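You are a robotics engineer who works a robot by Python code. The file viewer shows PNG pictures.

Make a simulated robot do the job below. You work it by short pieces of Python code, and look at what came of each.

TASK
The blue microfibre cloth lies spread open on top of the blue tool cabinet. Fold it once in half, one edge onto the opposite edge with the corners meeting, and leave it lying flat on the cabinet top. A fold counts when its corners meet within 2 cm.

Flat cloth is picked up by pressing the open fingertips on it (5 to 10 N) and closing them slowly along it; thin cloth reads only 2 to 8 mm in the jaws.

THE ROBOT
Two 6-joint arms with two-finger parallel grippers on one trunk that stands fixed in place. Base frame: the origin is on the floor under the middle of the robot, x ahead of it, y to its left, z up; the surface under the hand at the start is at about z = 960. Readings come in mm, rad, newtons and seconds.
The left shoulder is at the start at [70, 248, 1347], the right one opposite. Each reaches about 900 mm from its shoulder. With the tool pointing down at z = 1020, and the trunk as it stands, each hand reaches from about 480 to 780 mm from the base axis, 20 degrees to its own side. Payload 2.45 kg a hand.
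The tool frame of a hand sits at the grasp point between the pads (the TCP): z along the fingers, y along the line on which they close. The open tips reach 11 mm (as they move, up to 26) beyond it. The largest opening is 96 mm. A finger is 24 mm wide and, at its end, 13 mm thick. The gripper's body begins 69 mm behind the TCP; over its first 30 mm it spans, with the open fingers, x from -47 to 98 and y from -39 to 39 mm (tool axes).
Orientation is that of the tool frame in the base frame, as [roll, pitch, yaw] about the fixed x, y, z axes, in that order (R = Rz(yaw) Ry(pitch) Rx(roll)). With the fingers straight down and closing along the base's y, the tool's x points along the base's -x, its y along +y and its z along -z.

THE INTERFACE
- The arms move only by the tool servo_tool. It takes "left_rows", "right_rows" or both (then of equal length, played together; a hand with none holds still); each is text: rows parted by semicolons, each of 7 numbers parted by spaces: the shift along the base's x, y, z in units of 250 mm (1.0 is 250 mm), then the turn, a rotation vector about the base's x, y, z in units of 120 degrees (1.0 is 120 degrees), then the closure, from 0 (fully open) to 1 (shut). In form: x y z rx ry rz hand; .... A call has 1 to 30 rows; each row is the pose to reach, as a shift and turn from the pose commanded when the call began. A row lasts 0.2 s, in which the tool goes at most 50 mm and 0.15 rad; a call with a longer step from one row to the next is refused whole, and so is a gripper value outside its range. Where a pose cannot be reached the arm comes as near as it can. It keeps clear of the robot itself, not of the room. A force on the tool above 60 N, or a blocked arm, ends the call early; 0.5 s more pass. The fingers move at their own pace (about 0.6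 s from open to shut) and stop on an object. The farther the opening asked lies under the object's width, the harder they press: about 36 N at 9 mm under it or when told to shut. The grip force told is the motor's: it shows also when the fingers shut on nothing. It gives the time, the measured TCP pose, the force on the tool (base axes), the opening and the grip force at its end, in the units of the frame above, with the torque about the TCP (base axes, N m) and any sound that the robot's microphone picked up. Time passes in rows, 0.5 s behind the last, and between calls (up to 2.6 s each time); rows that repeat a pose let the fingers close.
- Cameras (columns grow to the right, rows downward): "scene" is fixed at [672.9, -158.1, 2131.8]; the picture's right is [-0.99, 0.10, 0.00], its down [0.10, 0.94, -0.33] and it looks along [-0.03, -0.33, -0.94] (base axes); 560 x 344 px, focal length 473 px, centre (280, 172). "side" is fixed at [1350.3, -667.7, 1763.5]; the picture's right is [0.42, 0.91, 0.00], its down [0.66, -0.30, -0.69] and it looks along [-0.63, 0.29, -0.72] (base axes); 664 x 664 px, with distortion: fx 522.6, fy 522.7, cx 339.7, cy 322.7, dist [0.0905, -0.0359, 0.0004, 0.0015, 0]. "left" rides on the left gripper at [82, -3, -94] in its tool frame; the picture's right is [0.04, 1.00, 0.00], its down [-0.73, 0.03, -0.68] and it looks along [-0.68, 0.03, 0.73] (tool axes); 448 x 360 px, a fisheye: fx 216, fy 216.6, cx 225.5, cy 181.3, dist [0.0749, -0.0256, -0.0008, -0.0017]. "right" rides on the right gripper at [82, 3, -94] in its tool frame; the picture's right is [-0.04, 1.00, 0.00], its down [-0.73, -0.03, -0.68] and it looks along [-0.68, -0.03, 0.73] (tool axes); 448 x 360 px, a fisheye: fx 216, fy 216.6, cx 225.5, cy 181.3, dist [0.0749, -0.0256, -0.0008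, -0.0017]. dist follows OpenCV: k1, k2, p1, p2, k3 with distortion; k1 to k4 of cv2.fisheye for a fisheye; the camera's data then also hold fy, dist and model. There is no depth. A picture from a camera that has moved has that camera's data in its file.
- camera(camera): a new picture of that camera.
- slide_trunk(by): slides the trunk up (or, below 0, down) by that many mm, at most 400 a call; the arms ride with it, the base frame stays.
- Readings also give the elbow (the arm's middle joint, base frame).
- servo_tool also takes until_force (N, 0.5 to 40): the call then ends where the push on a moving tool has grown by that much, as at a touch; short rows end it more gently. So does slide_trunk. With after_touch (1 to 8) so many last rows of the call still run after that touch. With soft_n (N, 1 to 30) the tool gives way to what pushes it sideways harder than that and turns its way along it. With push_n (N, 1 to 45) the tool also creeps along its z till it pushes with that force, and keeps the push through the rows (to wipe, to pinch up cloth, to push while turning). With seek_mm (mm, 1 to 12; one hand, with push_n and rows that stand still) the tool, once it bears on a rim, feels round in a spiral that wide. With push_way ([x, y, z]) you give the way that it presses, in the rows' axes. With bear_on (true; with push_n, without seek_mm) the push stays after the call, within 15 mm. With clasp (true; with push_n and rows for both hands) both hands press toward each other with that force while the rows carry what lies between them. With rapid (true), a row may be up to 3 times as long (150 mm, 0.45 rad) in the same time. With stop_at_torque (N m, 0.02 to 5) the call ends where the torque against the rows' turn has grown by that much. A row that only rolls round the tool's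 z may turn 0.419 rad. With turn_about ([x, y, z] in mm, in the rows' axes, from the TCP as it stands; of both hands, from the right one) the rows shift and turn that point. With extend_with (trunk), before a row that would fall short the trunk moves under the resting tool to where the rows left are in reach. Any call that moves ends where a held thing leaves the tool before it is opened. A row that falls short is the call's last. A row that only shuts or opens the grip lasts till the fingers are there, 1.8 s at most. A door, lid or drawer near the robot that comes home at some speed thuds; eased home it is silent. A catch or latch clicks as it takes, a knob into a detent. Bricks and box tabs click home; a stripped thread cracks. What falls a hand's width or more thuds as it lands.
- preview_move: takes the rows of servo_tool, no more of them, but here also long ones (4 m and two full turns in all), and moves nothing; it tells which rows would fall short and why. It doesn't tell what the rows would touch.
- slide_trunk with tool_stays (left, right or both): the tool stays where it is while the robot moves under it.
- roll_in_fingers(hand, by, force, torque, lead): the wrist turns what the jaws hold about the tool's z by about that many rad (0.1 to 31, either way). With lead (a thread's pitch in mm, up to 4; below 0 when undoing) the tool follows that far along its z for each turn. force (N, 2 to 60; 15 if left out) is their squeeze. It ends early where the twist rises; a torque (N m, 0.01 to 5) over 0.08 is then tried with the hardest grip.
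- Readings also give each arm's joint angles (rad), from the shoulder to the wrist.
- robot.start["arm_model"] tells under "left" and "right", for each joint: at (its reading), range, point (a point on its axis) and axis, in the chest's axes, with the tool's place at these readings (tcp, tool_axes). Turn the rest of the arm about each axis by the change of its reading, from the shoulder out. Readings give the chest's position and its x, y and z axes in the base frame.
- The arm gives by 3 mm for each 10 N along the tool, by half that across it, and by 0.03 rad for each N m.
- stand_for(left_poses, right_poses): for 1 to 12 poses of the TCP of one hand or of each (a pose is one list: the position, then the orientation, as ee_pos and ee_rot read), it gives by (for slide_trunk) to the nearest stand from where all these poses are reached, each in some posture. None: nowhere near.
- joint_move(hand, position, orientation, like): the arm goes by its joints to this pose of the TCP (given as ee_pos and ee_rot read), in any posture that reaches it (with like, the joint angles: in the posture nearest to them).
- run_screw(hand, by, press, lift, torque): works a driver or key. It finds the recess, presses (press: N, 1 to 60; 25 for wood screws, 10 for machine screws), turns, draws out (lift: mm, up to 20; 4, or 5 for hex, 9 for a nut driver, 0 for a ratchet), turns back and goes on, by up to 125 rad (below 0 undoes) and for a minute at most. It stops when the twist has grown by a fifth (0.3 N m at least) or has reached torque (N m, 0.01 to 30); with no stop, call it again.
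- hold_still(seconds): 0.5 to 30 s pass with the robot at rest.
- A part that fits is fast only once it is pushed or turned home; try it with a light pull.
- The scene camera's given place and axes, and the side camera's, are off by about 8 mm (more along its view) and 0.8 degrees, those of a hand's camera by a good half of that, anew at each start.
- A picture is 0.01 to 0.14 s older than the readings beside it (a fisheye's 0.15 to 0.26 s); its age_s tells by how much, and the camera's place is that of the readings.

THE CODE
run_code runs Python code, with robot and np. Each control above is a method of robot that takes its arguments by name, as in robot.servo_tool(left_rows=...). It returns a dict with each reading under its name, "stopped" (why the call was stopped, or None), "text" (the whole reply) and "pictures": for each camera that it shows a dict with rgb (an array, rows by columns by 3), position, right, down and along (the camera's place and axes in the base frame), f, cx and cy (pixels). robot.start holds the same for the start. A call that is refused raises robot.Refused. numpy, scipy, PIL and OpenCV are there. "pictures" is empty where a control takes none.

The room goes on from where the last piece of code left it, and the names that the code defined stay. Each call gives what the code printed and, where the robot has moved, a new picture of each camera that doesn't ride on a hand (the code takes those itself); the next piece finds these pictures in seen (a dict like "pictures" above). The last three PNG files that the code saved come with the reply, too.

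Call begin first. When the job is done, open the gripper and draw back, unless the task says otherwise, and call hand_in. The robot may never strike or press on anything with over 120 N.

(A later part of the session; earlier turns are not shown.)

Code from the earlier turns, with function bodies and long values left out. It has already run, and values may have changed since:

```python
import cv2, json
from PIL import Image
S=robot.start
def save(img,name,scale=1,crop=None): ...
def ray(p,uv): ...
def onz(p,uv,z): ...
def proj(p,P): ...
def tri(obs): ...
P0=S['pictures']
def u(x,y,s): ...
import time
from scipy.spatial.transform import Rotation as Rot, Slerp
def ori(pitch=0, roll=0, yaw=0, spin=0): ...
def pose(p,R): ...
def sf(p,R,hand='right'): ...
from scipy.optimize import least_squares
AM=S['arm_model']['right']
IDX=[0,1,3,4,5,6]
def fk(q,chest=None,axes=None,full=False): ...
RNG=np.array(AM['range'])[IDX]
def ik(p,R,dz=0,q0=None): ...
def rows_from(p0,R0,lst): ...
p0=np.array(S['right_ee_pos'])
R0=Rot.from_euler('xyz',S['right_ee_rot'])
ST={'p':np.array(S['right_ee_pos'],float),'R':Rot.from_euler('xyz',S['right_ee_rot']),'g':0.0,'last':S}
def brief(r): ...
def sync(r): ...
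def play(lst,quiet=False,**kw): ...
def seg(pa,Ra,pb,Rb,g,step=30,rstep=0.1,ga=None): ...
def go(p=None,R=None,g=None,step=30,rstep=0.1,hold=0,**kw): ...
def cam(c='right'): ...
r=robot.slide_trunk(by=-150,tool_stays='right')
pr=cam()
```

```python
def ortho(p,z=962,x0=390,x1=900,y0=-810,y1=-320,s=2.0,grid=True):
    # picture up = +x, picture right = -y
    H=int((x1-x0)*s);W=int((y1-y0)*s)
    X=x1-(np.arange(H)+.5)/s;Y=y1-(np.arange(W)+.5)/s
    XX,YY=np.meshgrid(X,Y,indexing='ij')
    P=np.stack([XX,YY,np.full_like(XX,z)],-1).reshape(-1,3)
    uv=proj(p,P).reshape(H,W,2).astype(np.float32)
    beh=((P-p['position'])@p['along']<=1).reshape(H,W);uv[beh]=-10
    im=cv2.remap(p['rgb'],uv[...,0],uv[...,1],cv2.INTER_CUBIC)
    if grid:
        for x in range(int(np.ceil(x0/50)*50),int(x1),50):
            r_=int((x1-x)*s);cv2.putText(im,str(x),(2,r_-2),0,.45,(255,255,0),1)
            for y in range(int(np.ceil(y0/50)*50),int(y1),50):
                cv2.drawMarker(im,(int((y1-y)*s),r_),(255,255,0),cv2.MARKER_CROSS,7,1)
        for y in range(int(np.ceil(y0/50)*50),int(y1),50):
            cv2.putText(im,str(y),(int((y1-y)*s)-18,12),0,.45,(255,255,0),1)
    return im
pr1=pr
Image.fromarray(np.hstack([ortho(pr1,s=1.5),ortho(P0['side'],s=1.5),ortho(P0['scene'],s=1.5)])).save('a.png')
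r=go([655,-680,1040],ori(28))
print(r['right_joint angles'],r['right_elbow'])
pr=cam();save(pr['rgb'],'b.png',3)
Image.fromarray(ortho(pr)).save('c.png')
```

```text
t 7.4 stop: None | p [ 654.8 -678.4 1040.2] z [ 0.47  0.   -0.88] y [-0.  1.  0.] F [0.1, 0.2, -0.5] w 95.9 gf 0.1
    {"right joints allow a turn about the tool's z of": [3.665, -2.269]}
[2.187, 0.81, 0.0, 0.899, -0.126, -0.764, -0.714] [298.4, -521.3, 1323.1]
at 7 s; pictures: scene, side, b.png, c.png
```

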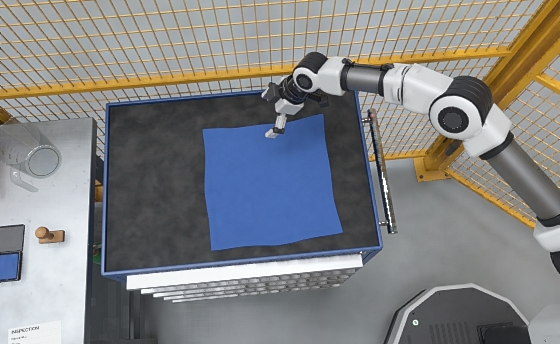

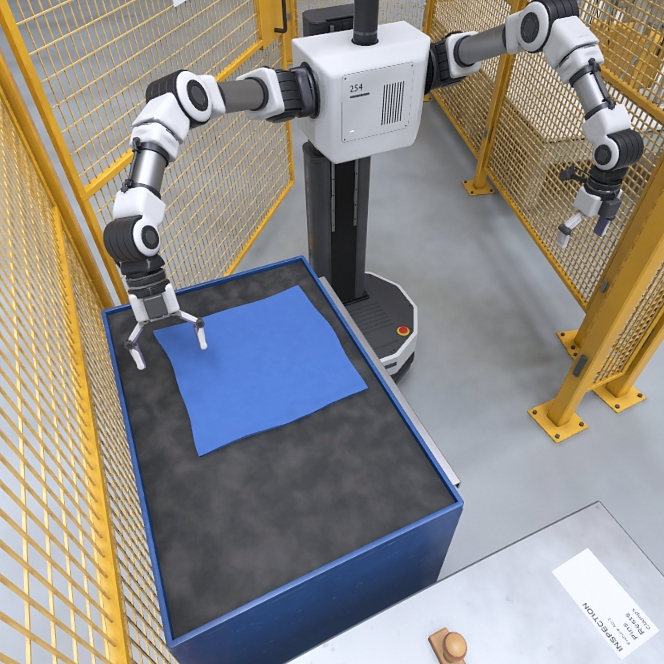

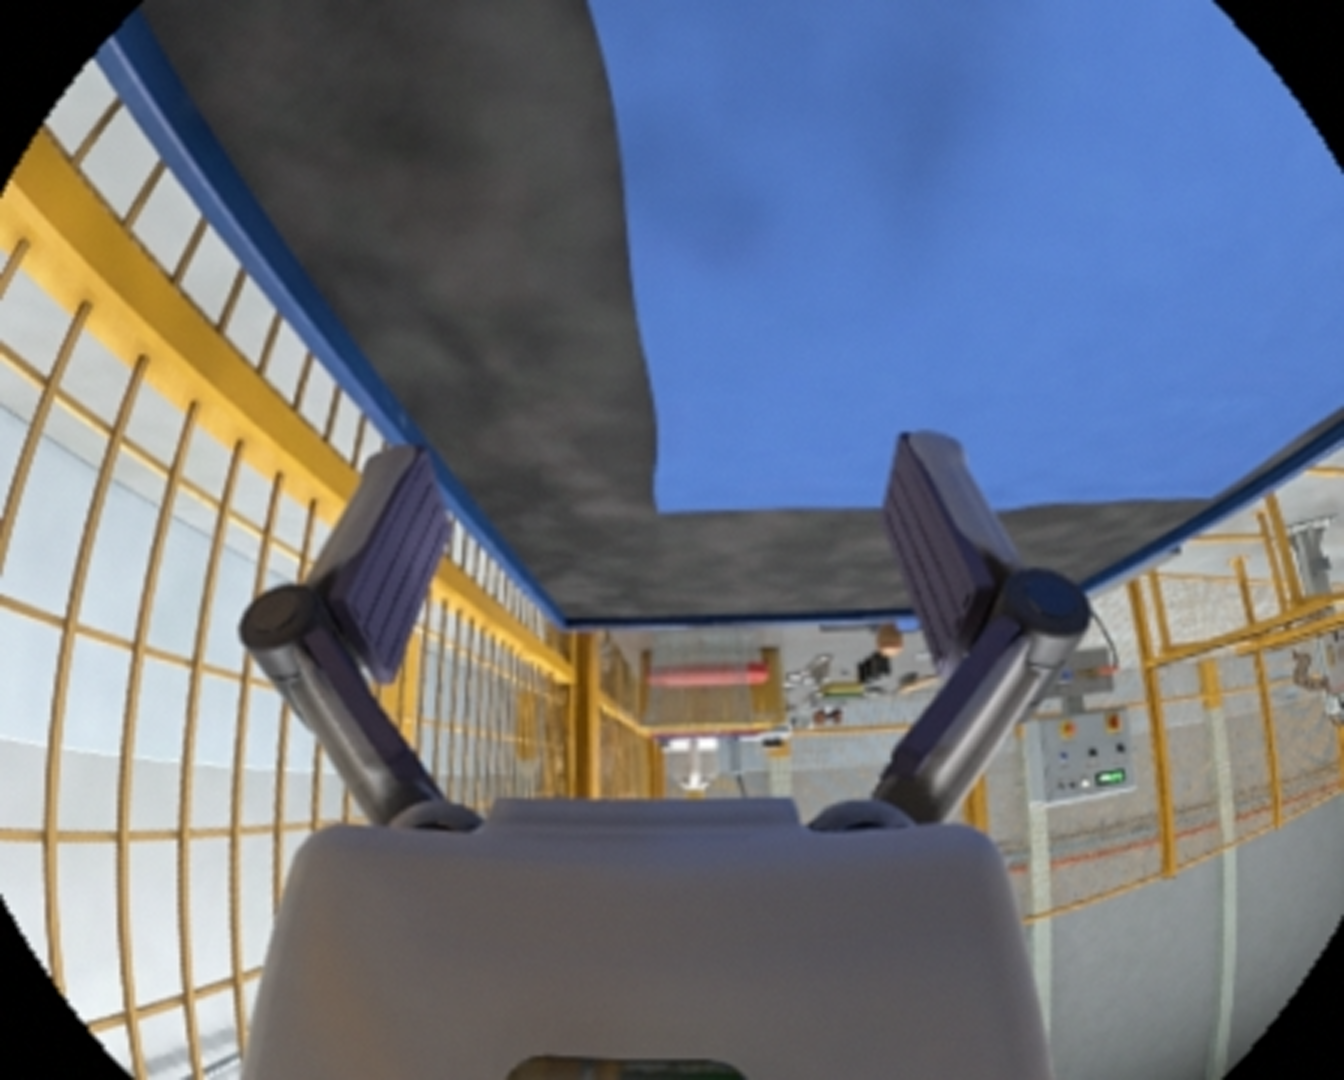

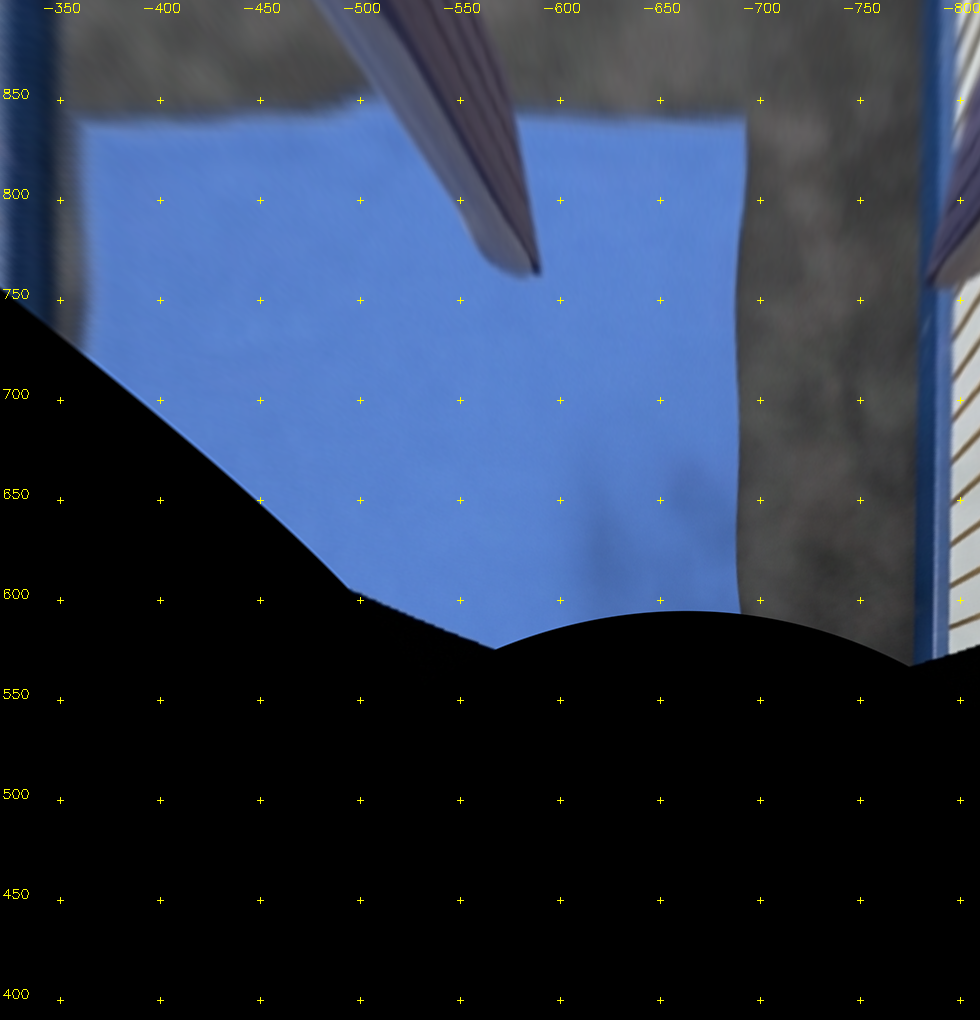

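View /workdir/runs/start0/a.png

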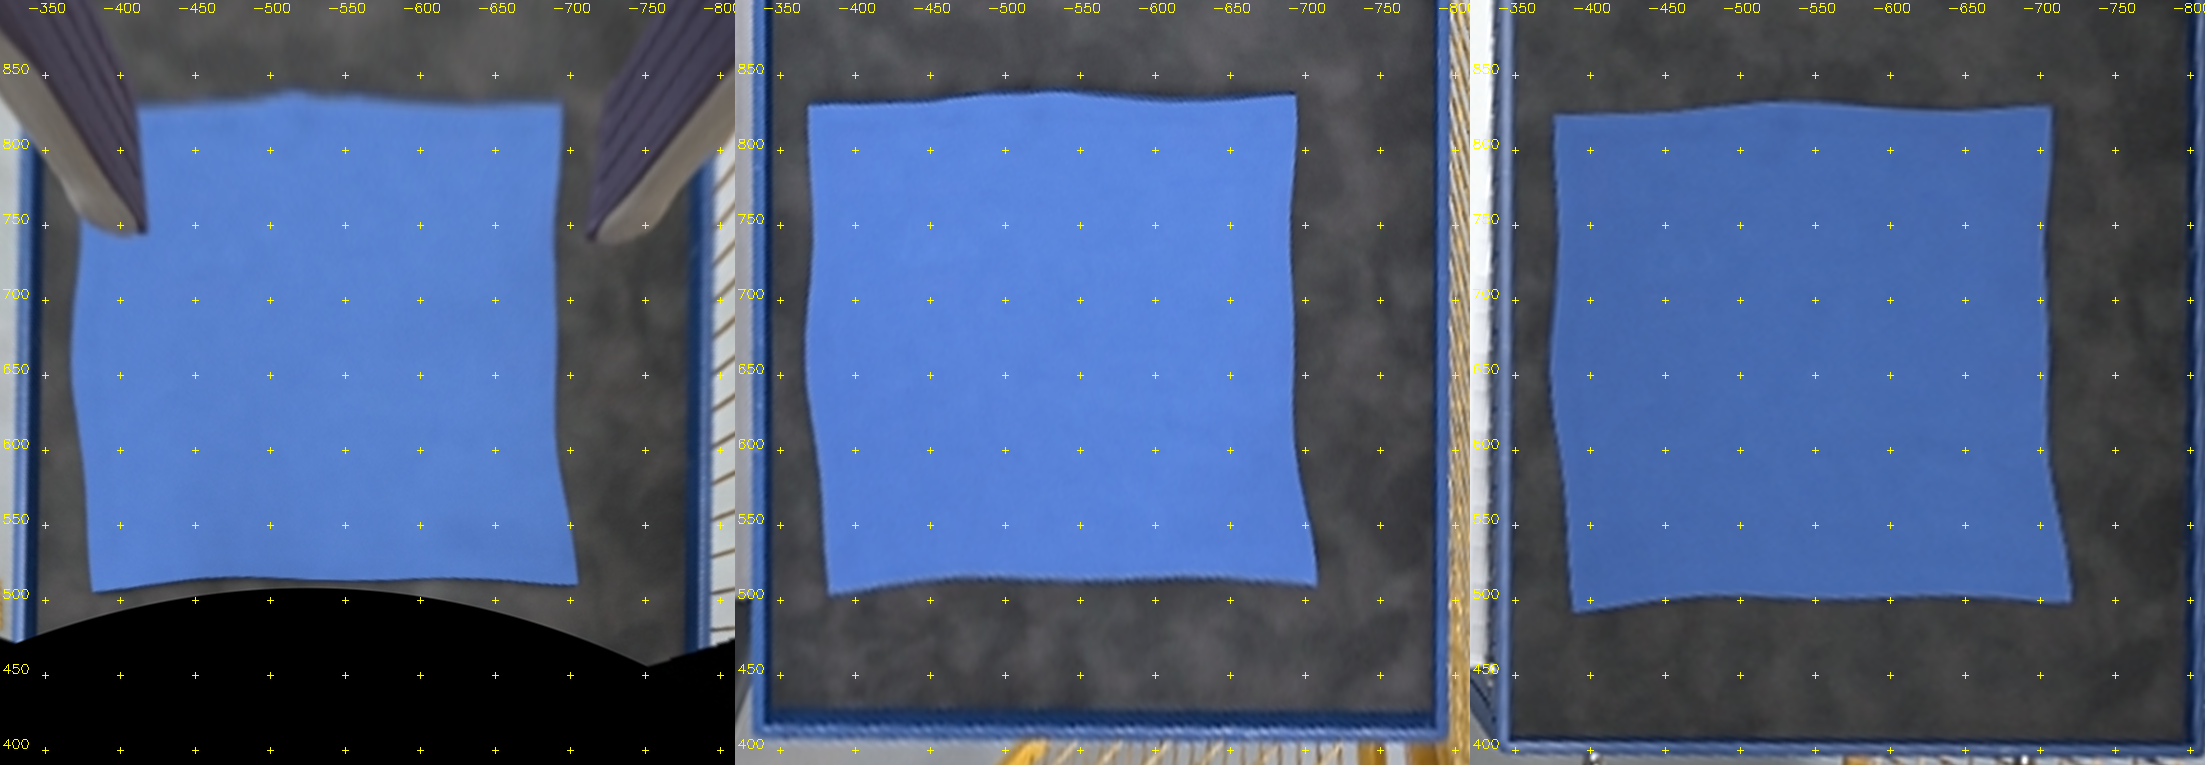

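```python
r=go([671,-662,1010],ori(25),g=0.56,hold=3)
print(r['right_joint angles'],r['right_elbow'])
pr=cam();save(pr['rgb'],'b.png',3)
print(robot.preview_move(right_rows=rows_from(ST['p'],ST['R'],[([671,-662,982],ori(25),0.56)]))['text'])
Image.fromarray(ortho(pr,x0=580,x1=860,y0=-780,y1=-540,s=3)).save('c.png')
```

```text
t 9.3 stop: None | p [ 670.5 -662.  1010. ] z [ 0.43  0.   -0.9 ] y [0.01 1.   0.  ] F [-0.3, 0.2, 0.8] w 42.2 gf 0.1
    {'left_mean force': [0.05, -0.01, -0.01], 'right_mean force': [0.2, -0.21, 0.04], "right joints allow a turn about the tool's z of": [3.665, -2.269]}
[2.079, 0.752, 0.0, 0.845, -0.059, -0.771, -0.703] [324.7, -502.3, 1302.3]
every row is in reach
at 9 s; pictures: scene, side, b.png, c.png
```

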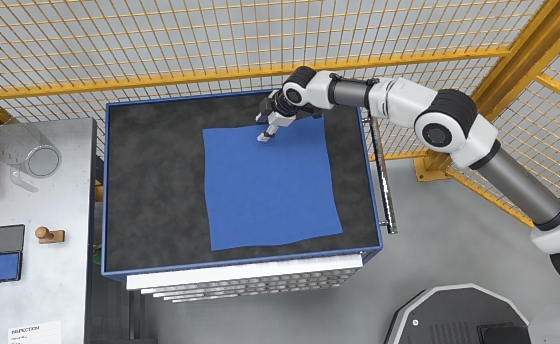

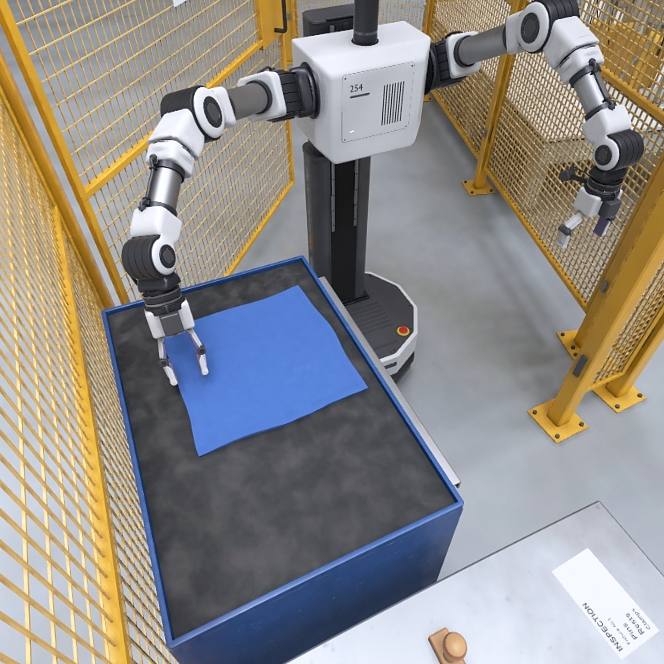

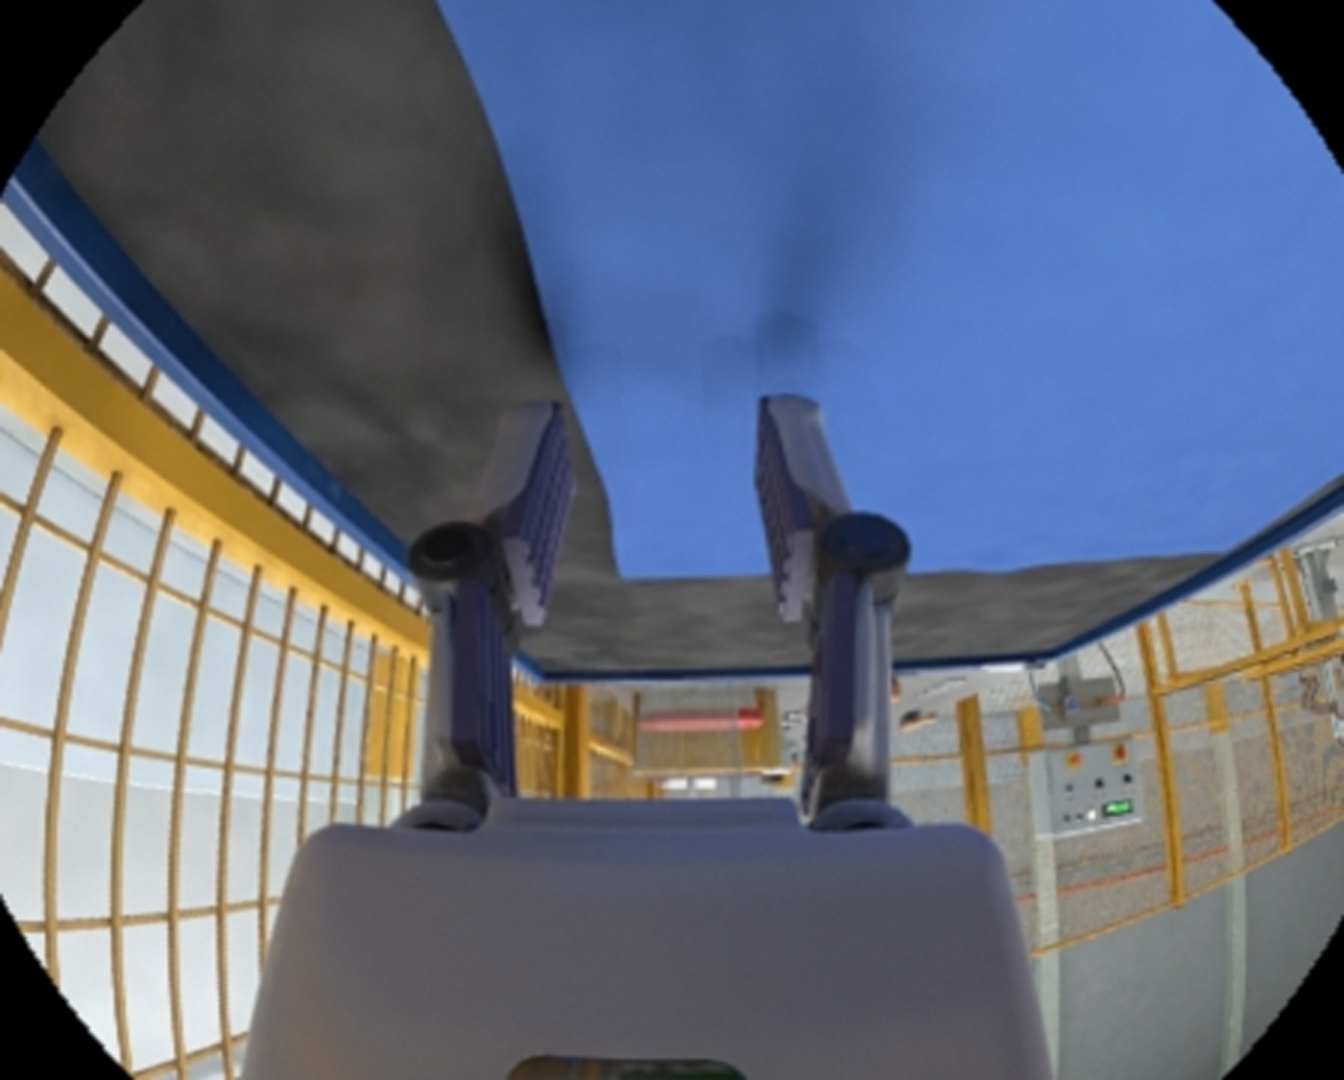

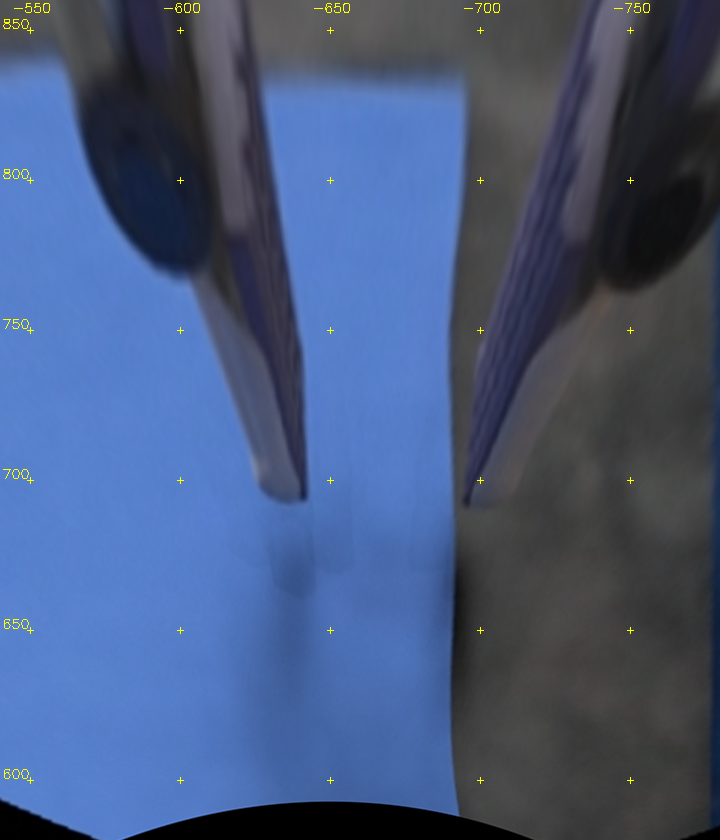

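```python
go([671,-659,1000],quiet=True)
r=go([671,-659,975],step=2,until_force=3)
pr=cam();save(pr['rgb'],'b.png',5,crop=(130,60,320,220))
```

```text
t 12.0 stop: stopped in row 8 (right hand): the force on the tool changed by as much as was asked; the commanded pose now lies on the row's line, as far along as the tool got | p [ 670.1 -658.9  990.4] z [ 0.43  0.   -0.9 ] y [0.   1.   0.01] F [0.8, -0.1, 2.2] w 42.2 gf 0.2
    {"right joints allow a turn about the tool's z of": [3.665, -2.269], 'stopped in row 8 (right hand)': "the force on the tool changed by as much as was asked; the commanded pose now lies on the row's line, as far along as the tool got"}
at 12 s; pictures: scene, side, b.png
```

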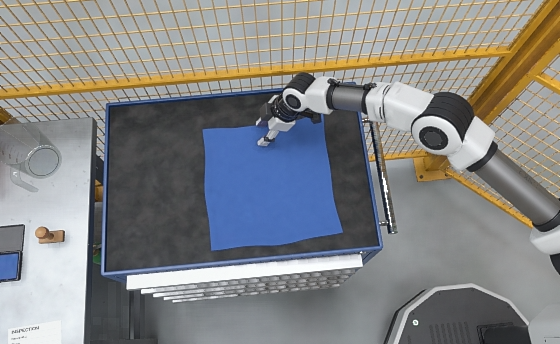

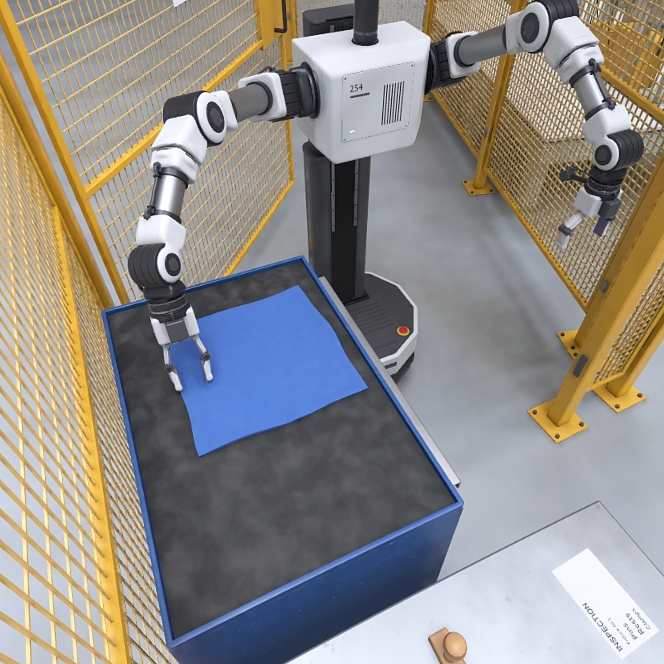

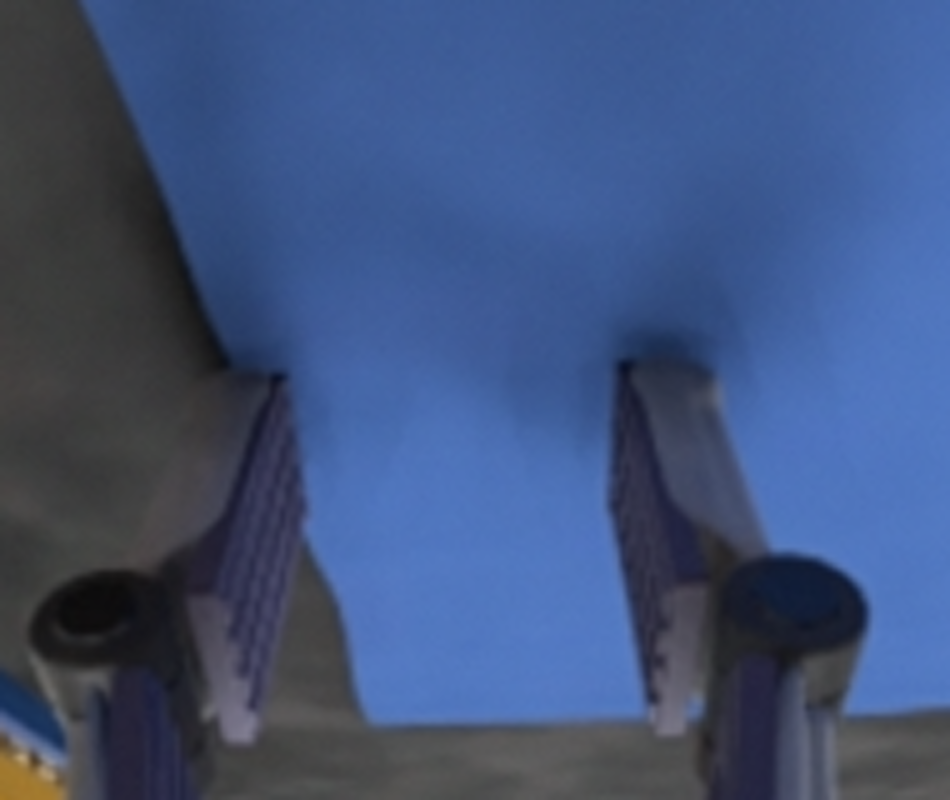

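```python
p=ST['p'].copy();R=ST['R'];g0=0.56
l=[(p,R,g0)]*4
n=11
for k in range(1,n+1):
    g=g0+(1-g0)*k/n; e=(p+[0,19*k/n,0],R,g); l+=[e,e]
l+=[l[-1]]*3
r=play(l,push_n=7,push_way=[0,0,-1])
pr=cam();save(pr['rgb'],'b.png',3)
save(cam('side')['rgb'],'c.png',4,crop=(110,250,390,480))
```

```text
t 17.9 stop: None | p [ 670.4 -639.9  990.1] z [ 0.43  0.   -0.9 ] y [0. 1. 0.] F [-0.7, -0.1, 6.5] w 4.4 gf 23.8
    {'left_mean force': [0.07, -0.06, -0.42], 'right_mean force': [-0.16, -1.43, 6.93], "right joints allow a turn about the tool's z of": [3.665, -2.269]}
at 18 s; pictures: scene, side, b.png, c.png
```

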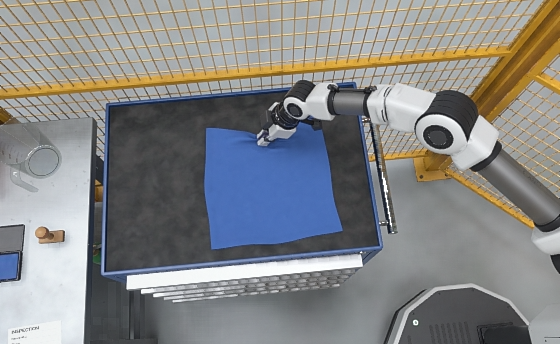

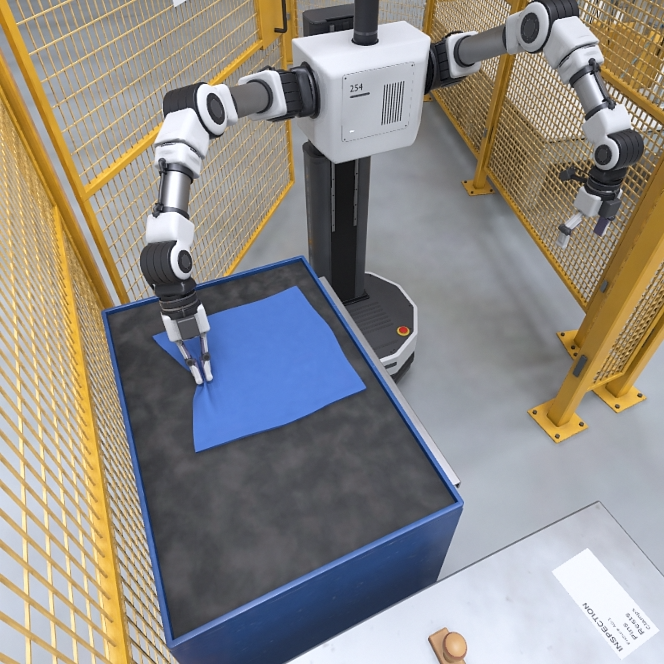

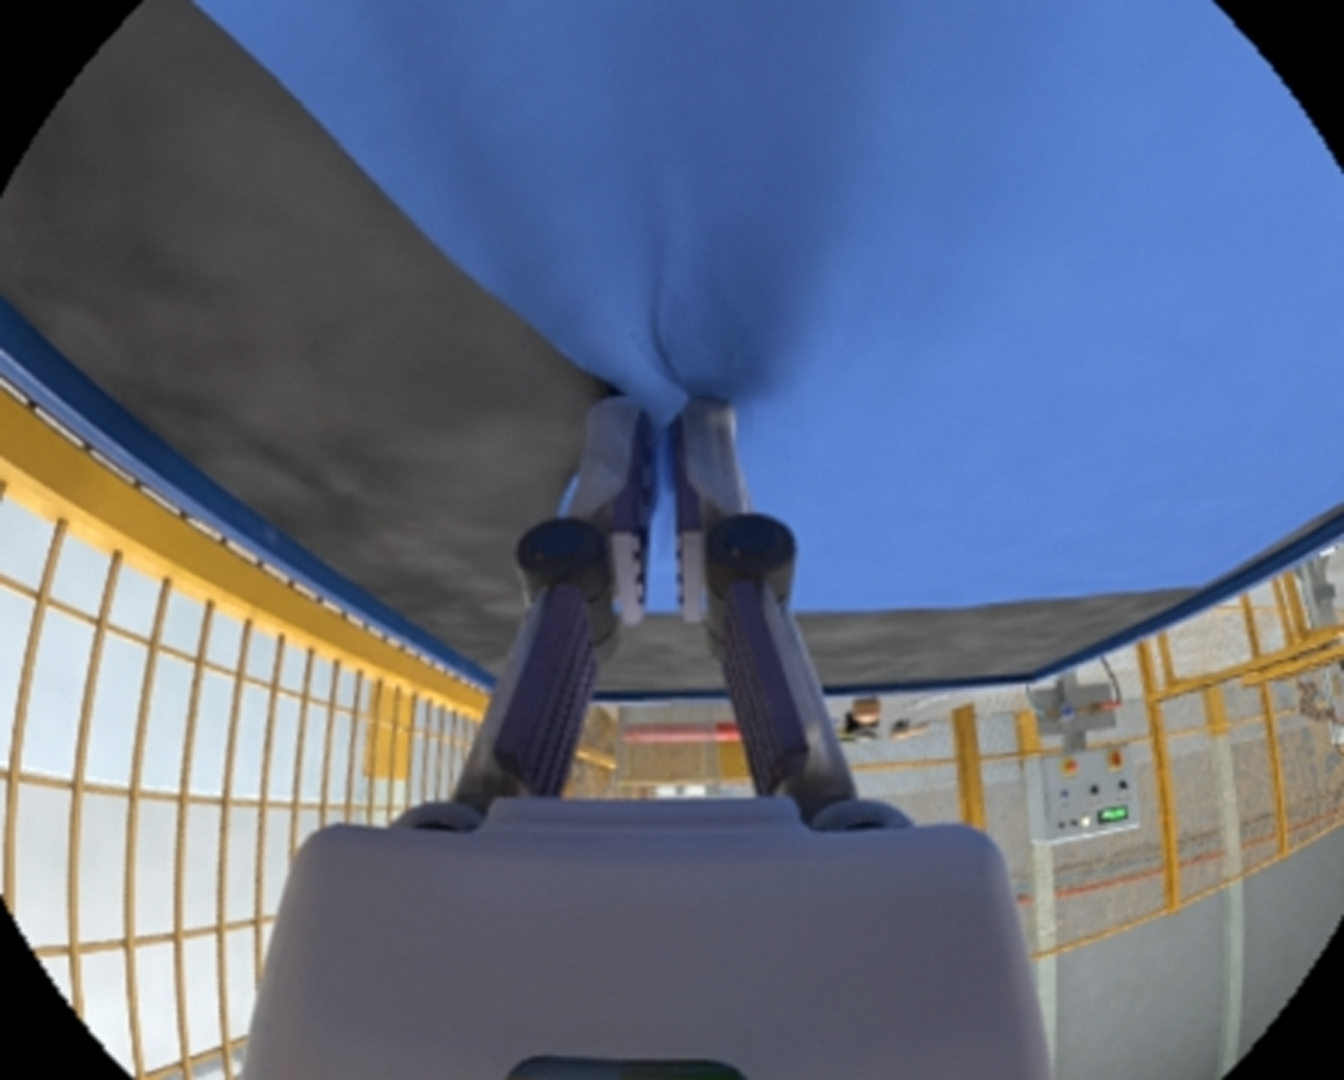

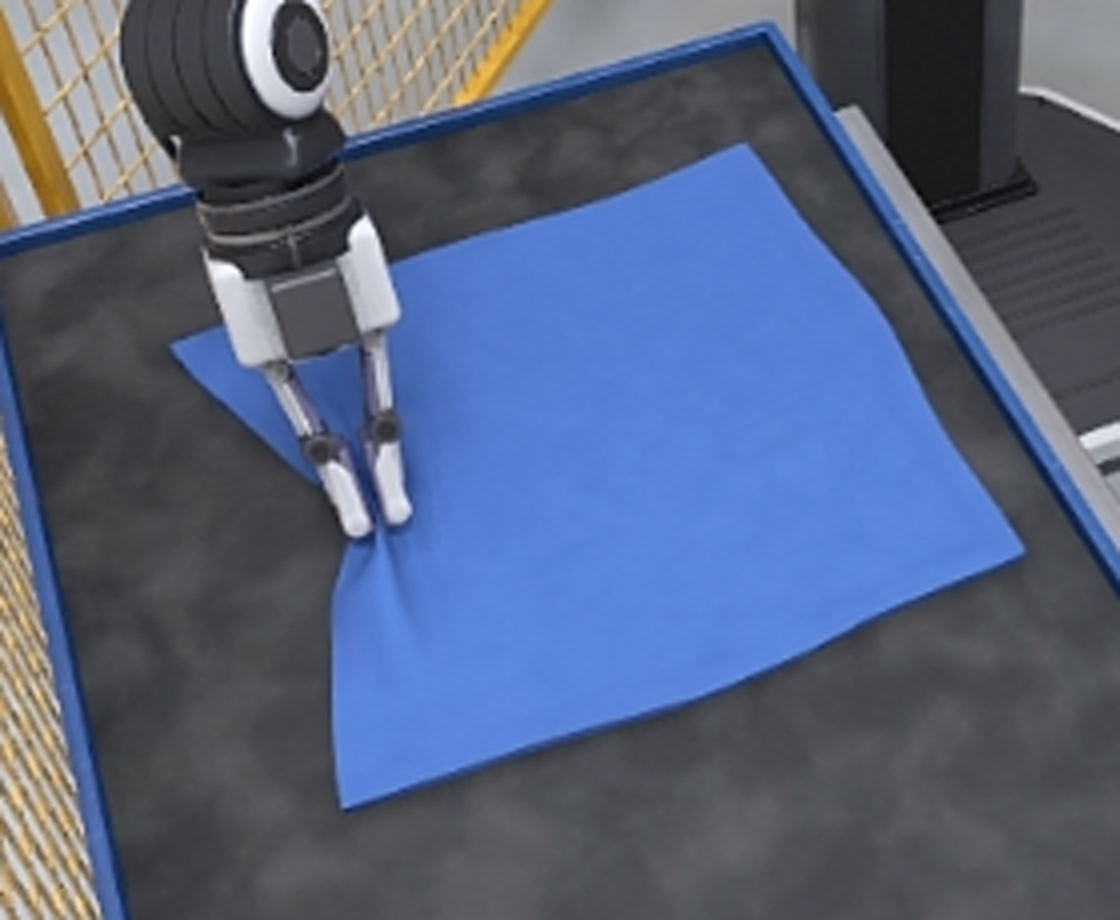

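```python
def look(hand=True,name='c.png'):
    a=cam('side');b=cam('scene')
    A=cv2.resize(a['rgb'][220:480,90:400],None,fx=3,fy=3,interpolation=cv2.INTER_CUBIC)
    B=cv2.resize(b['rgb'][80:275,170:390],None,fx=4,fy=4,interpolation=cv2.INTER_CUBIC)
    Image.fromarray(np.hstack([A,B])).save(name)
    out={'side':a,'scene':b}
    if hand:
        out['right']=cam();save(out['right']['rgb'],'b.png',2)
    return out
r=go([670,-640,1020],step=6)
r=go([670,-632,1060],step=8)
L=look()
```

```text
t 19.4 stop: None | p [ 670.9 -640.3 1017.8] z [ 0.43  0.   -0.91] y [0. 1. 0.] F [0.0, -0.6, -0.8] w 4.4 gf 24.0
    {"right joints allow a turn about the tool's z of": [3.491, -2.269]}
t 21.2 stop: None | p [ 669.9 -629.7 1060. ] z [ 0.43  0.   -0.91] y [0. 1. 0.] F [-0.3, 0.5, -0.2] w 4.4 gf 23.1
    {"right joints allow a turn about the tool's z of": [3.491, -2.443]}
at 21 s; pictures: scene, side, c.png, b.png
```

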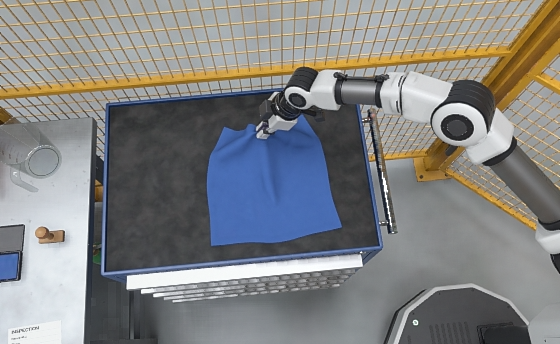

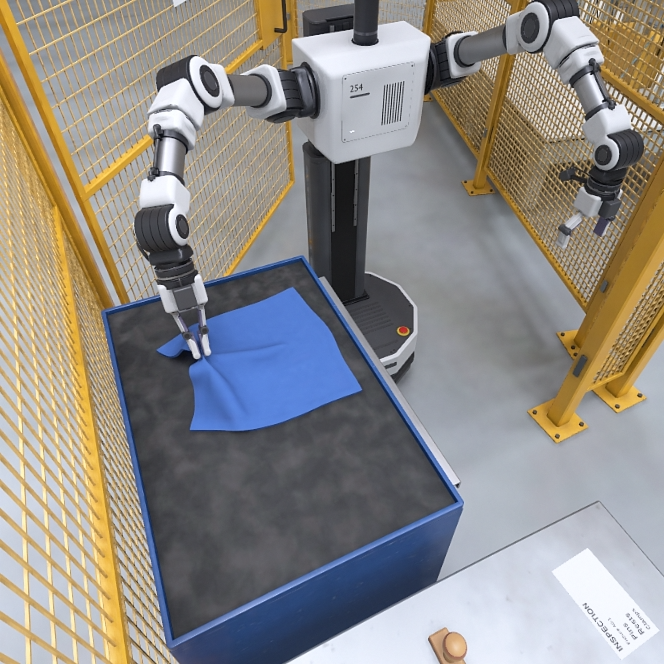

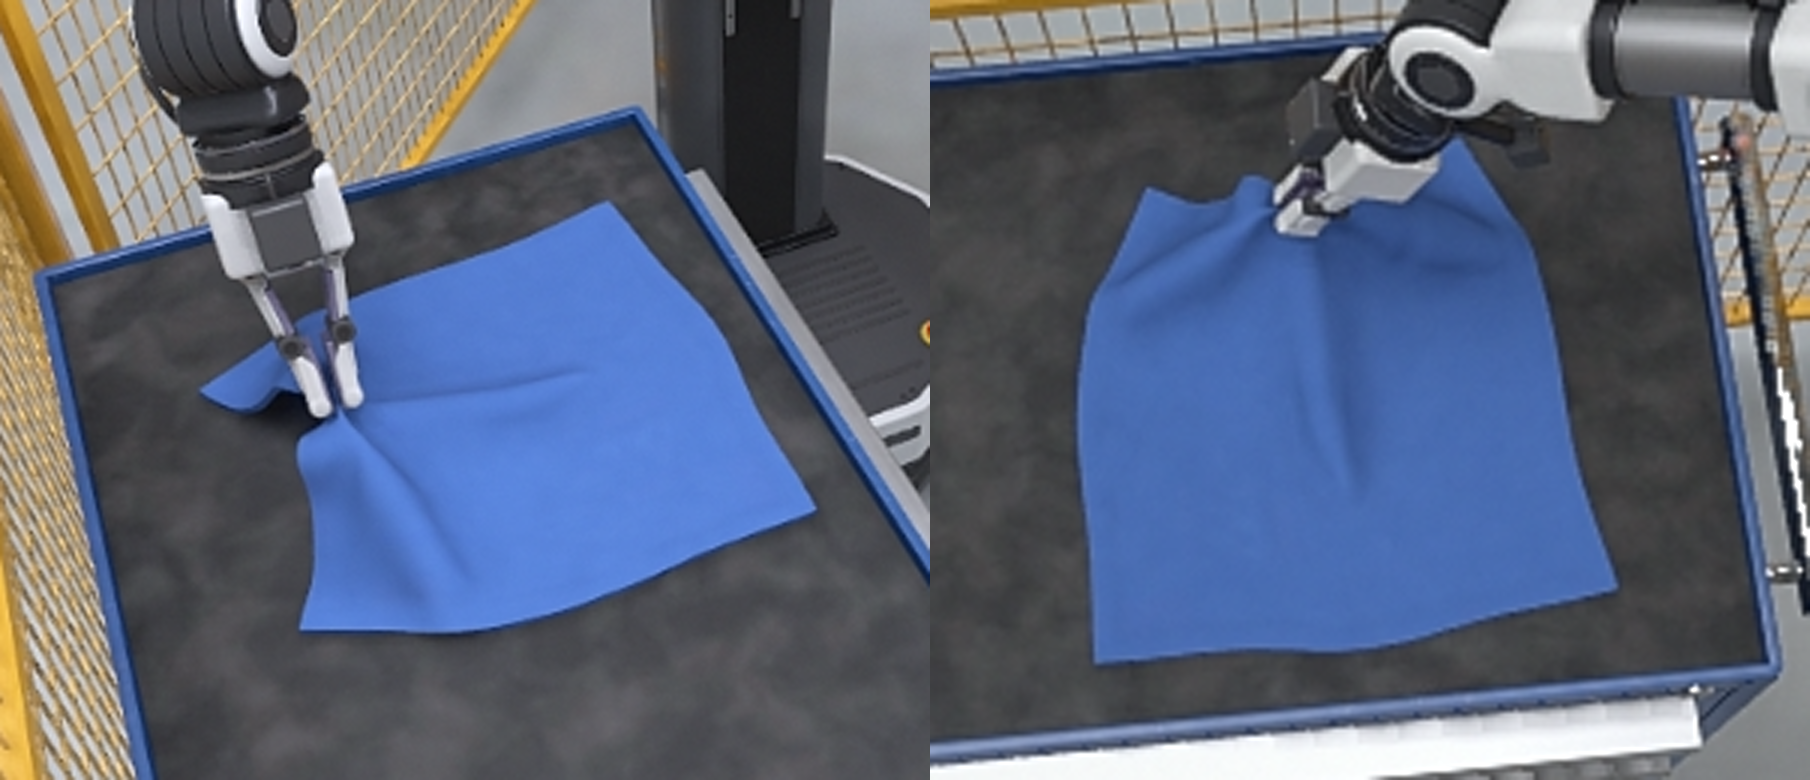

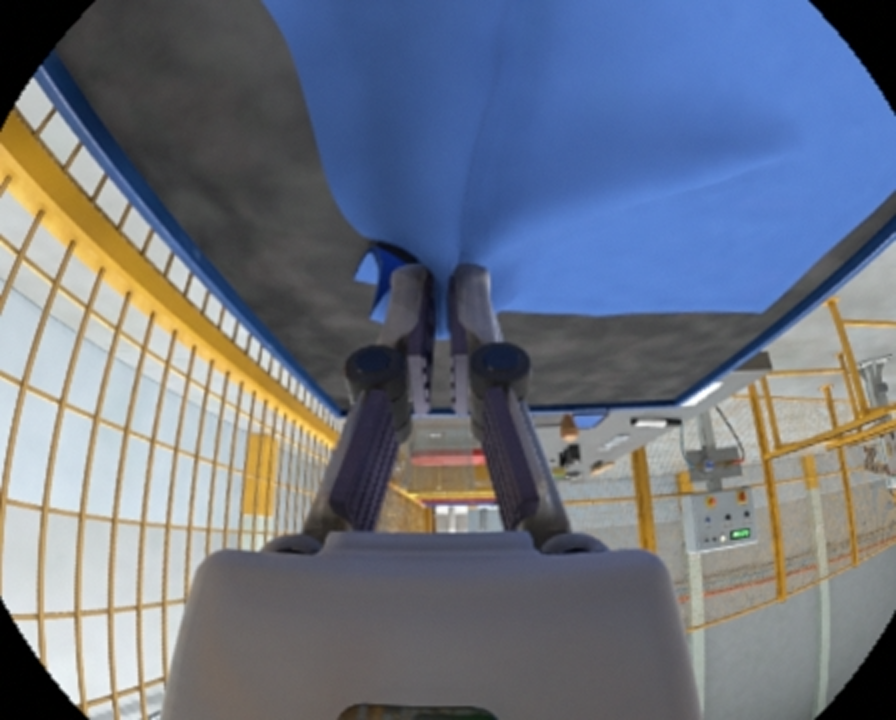

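```python
import os, shutil, scipy
print(os.cpu_count(), shutil.which('gcc'), shutil.which('cc'), np.__version__, scipy.__version__)
L_lift=L
Image.fromarray(np.hstack([ortho(L['side'],s=1.8),ortho(L['scene'],s=1.8)])).save('a.png')
t=time.time();a=np.random.rand(400,3)
for i in range(10000): b=np.sqrt((a*a).sum(1))
print(time.time()-t)
```

```text
2 None None 2.3.5 1.16.1
0.13677978515625
at 21 s; pictures: a.png
```

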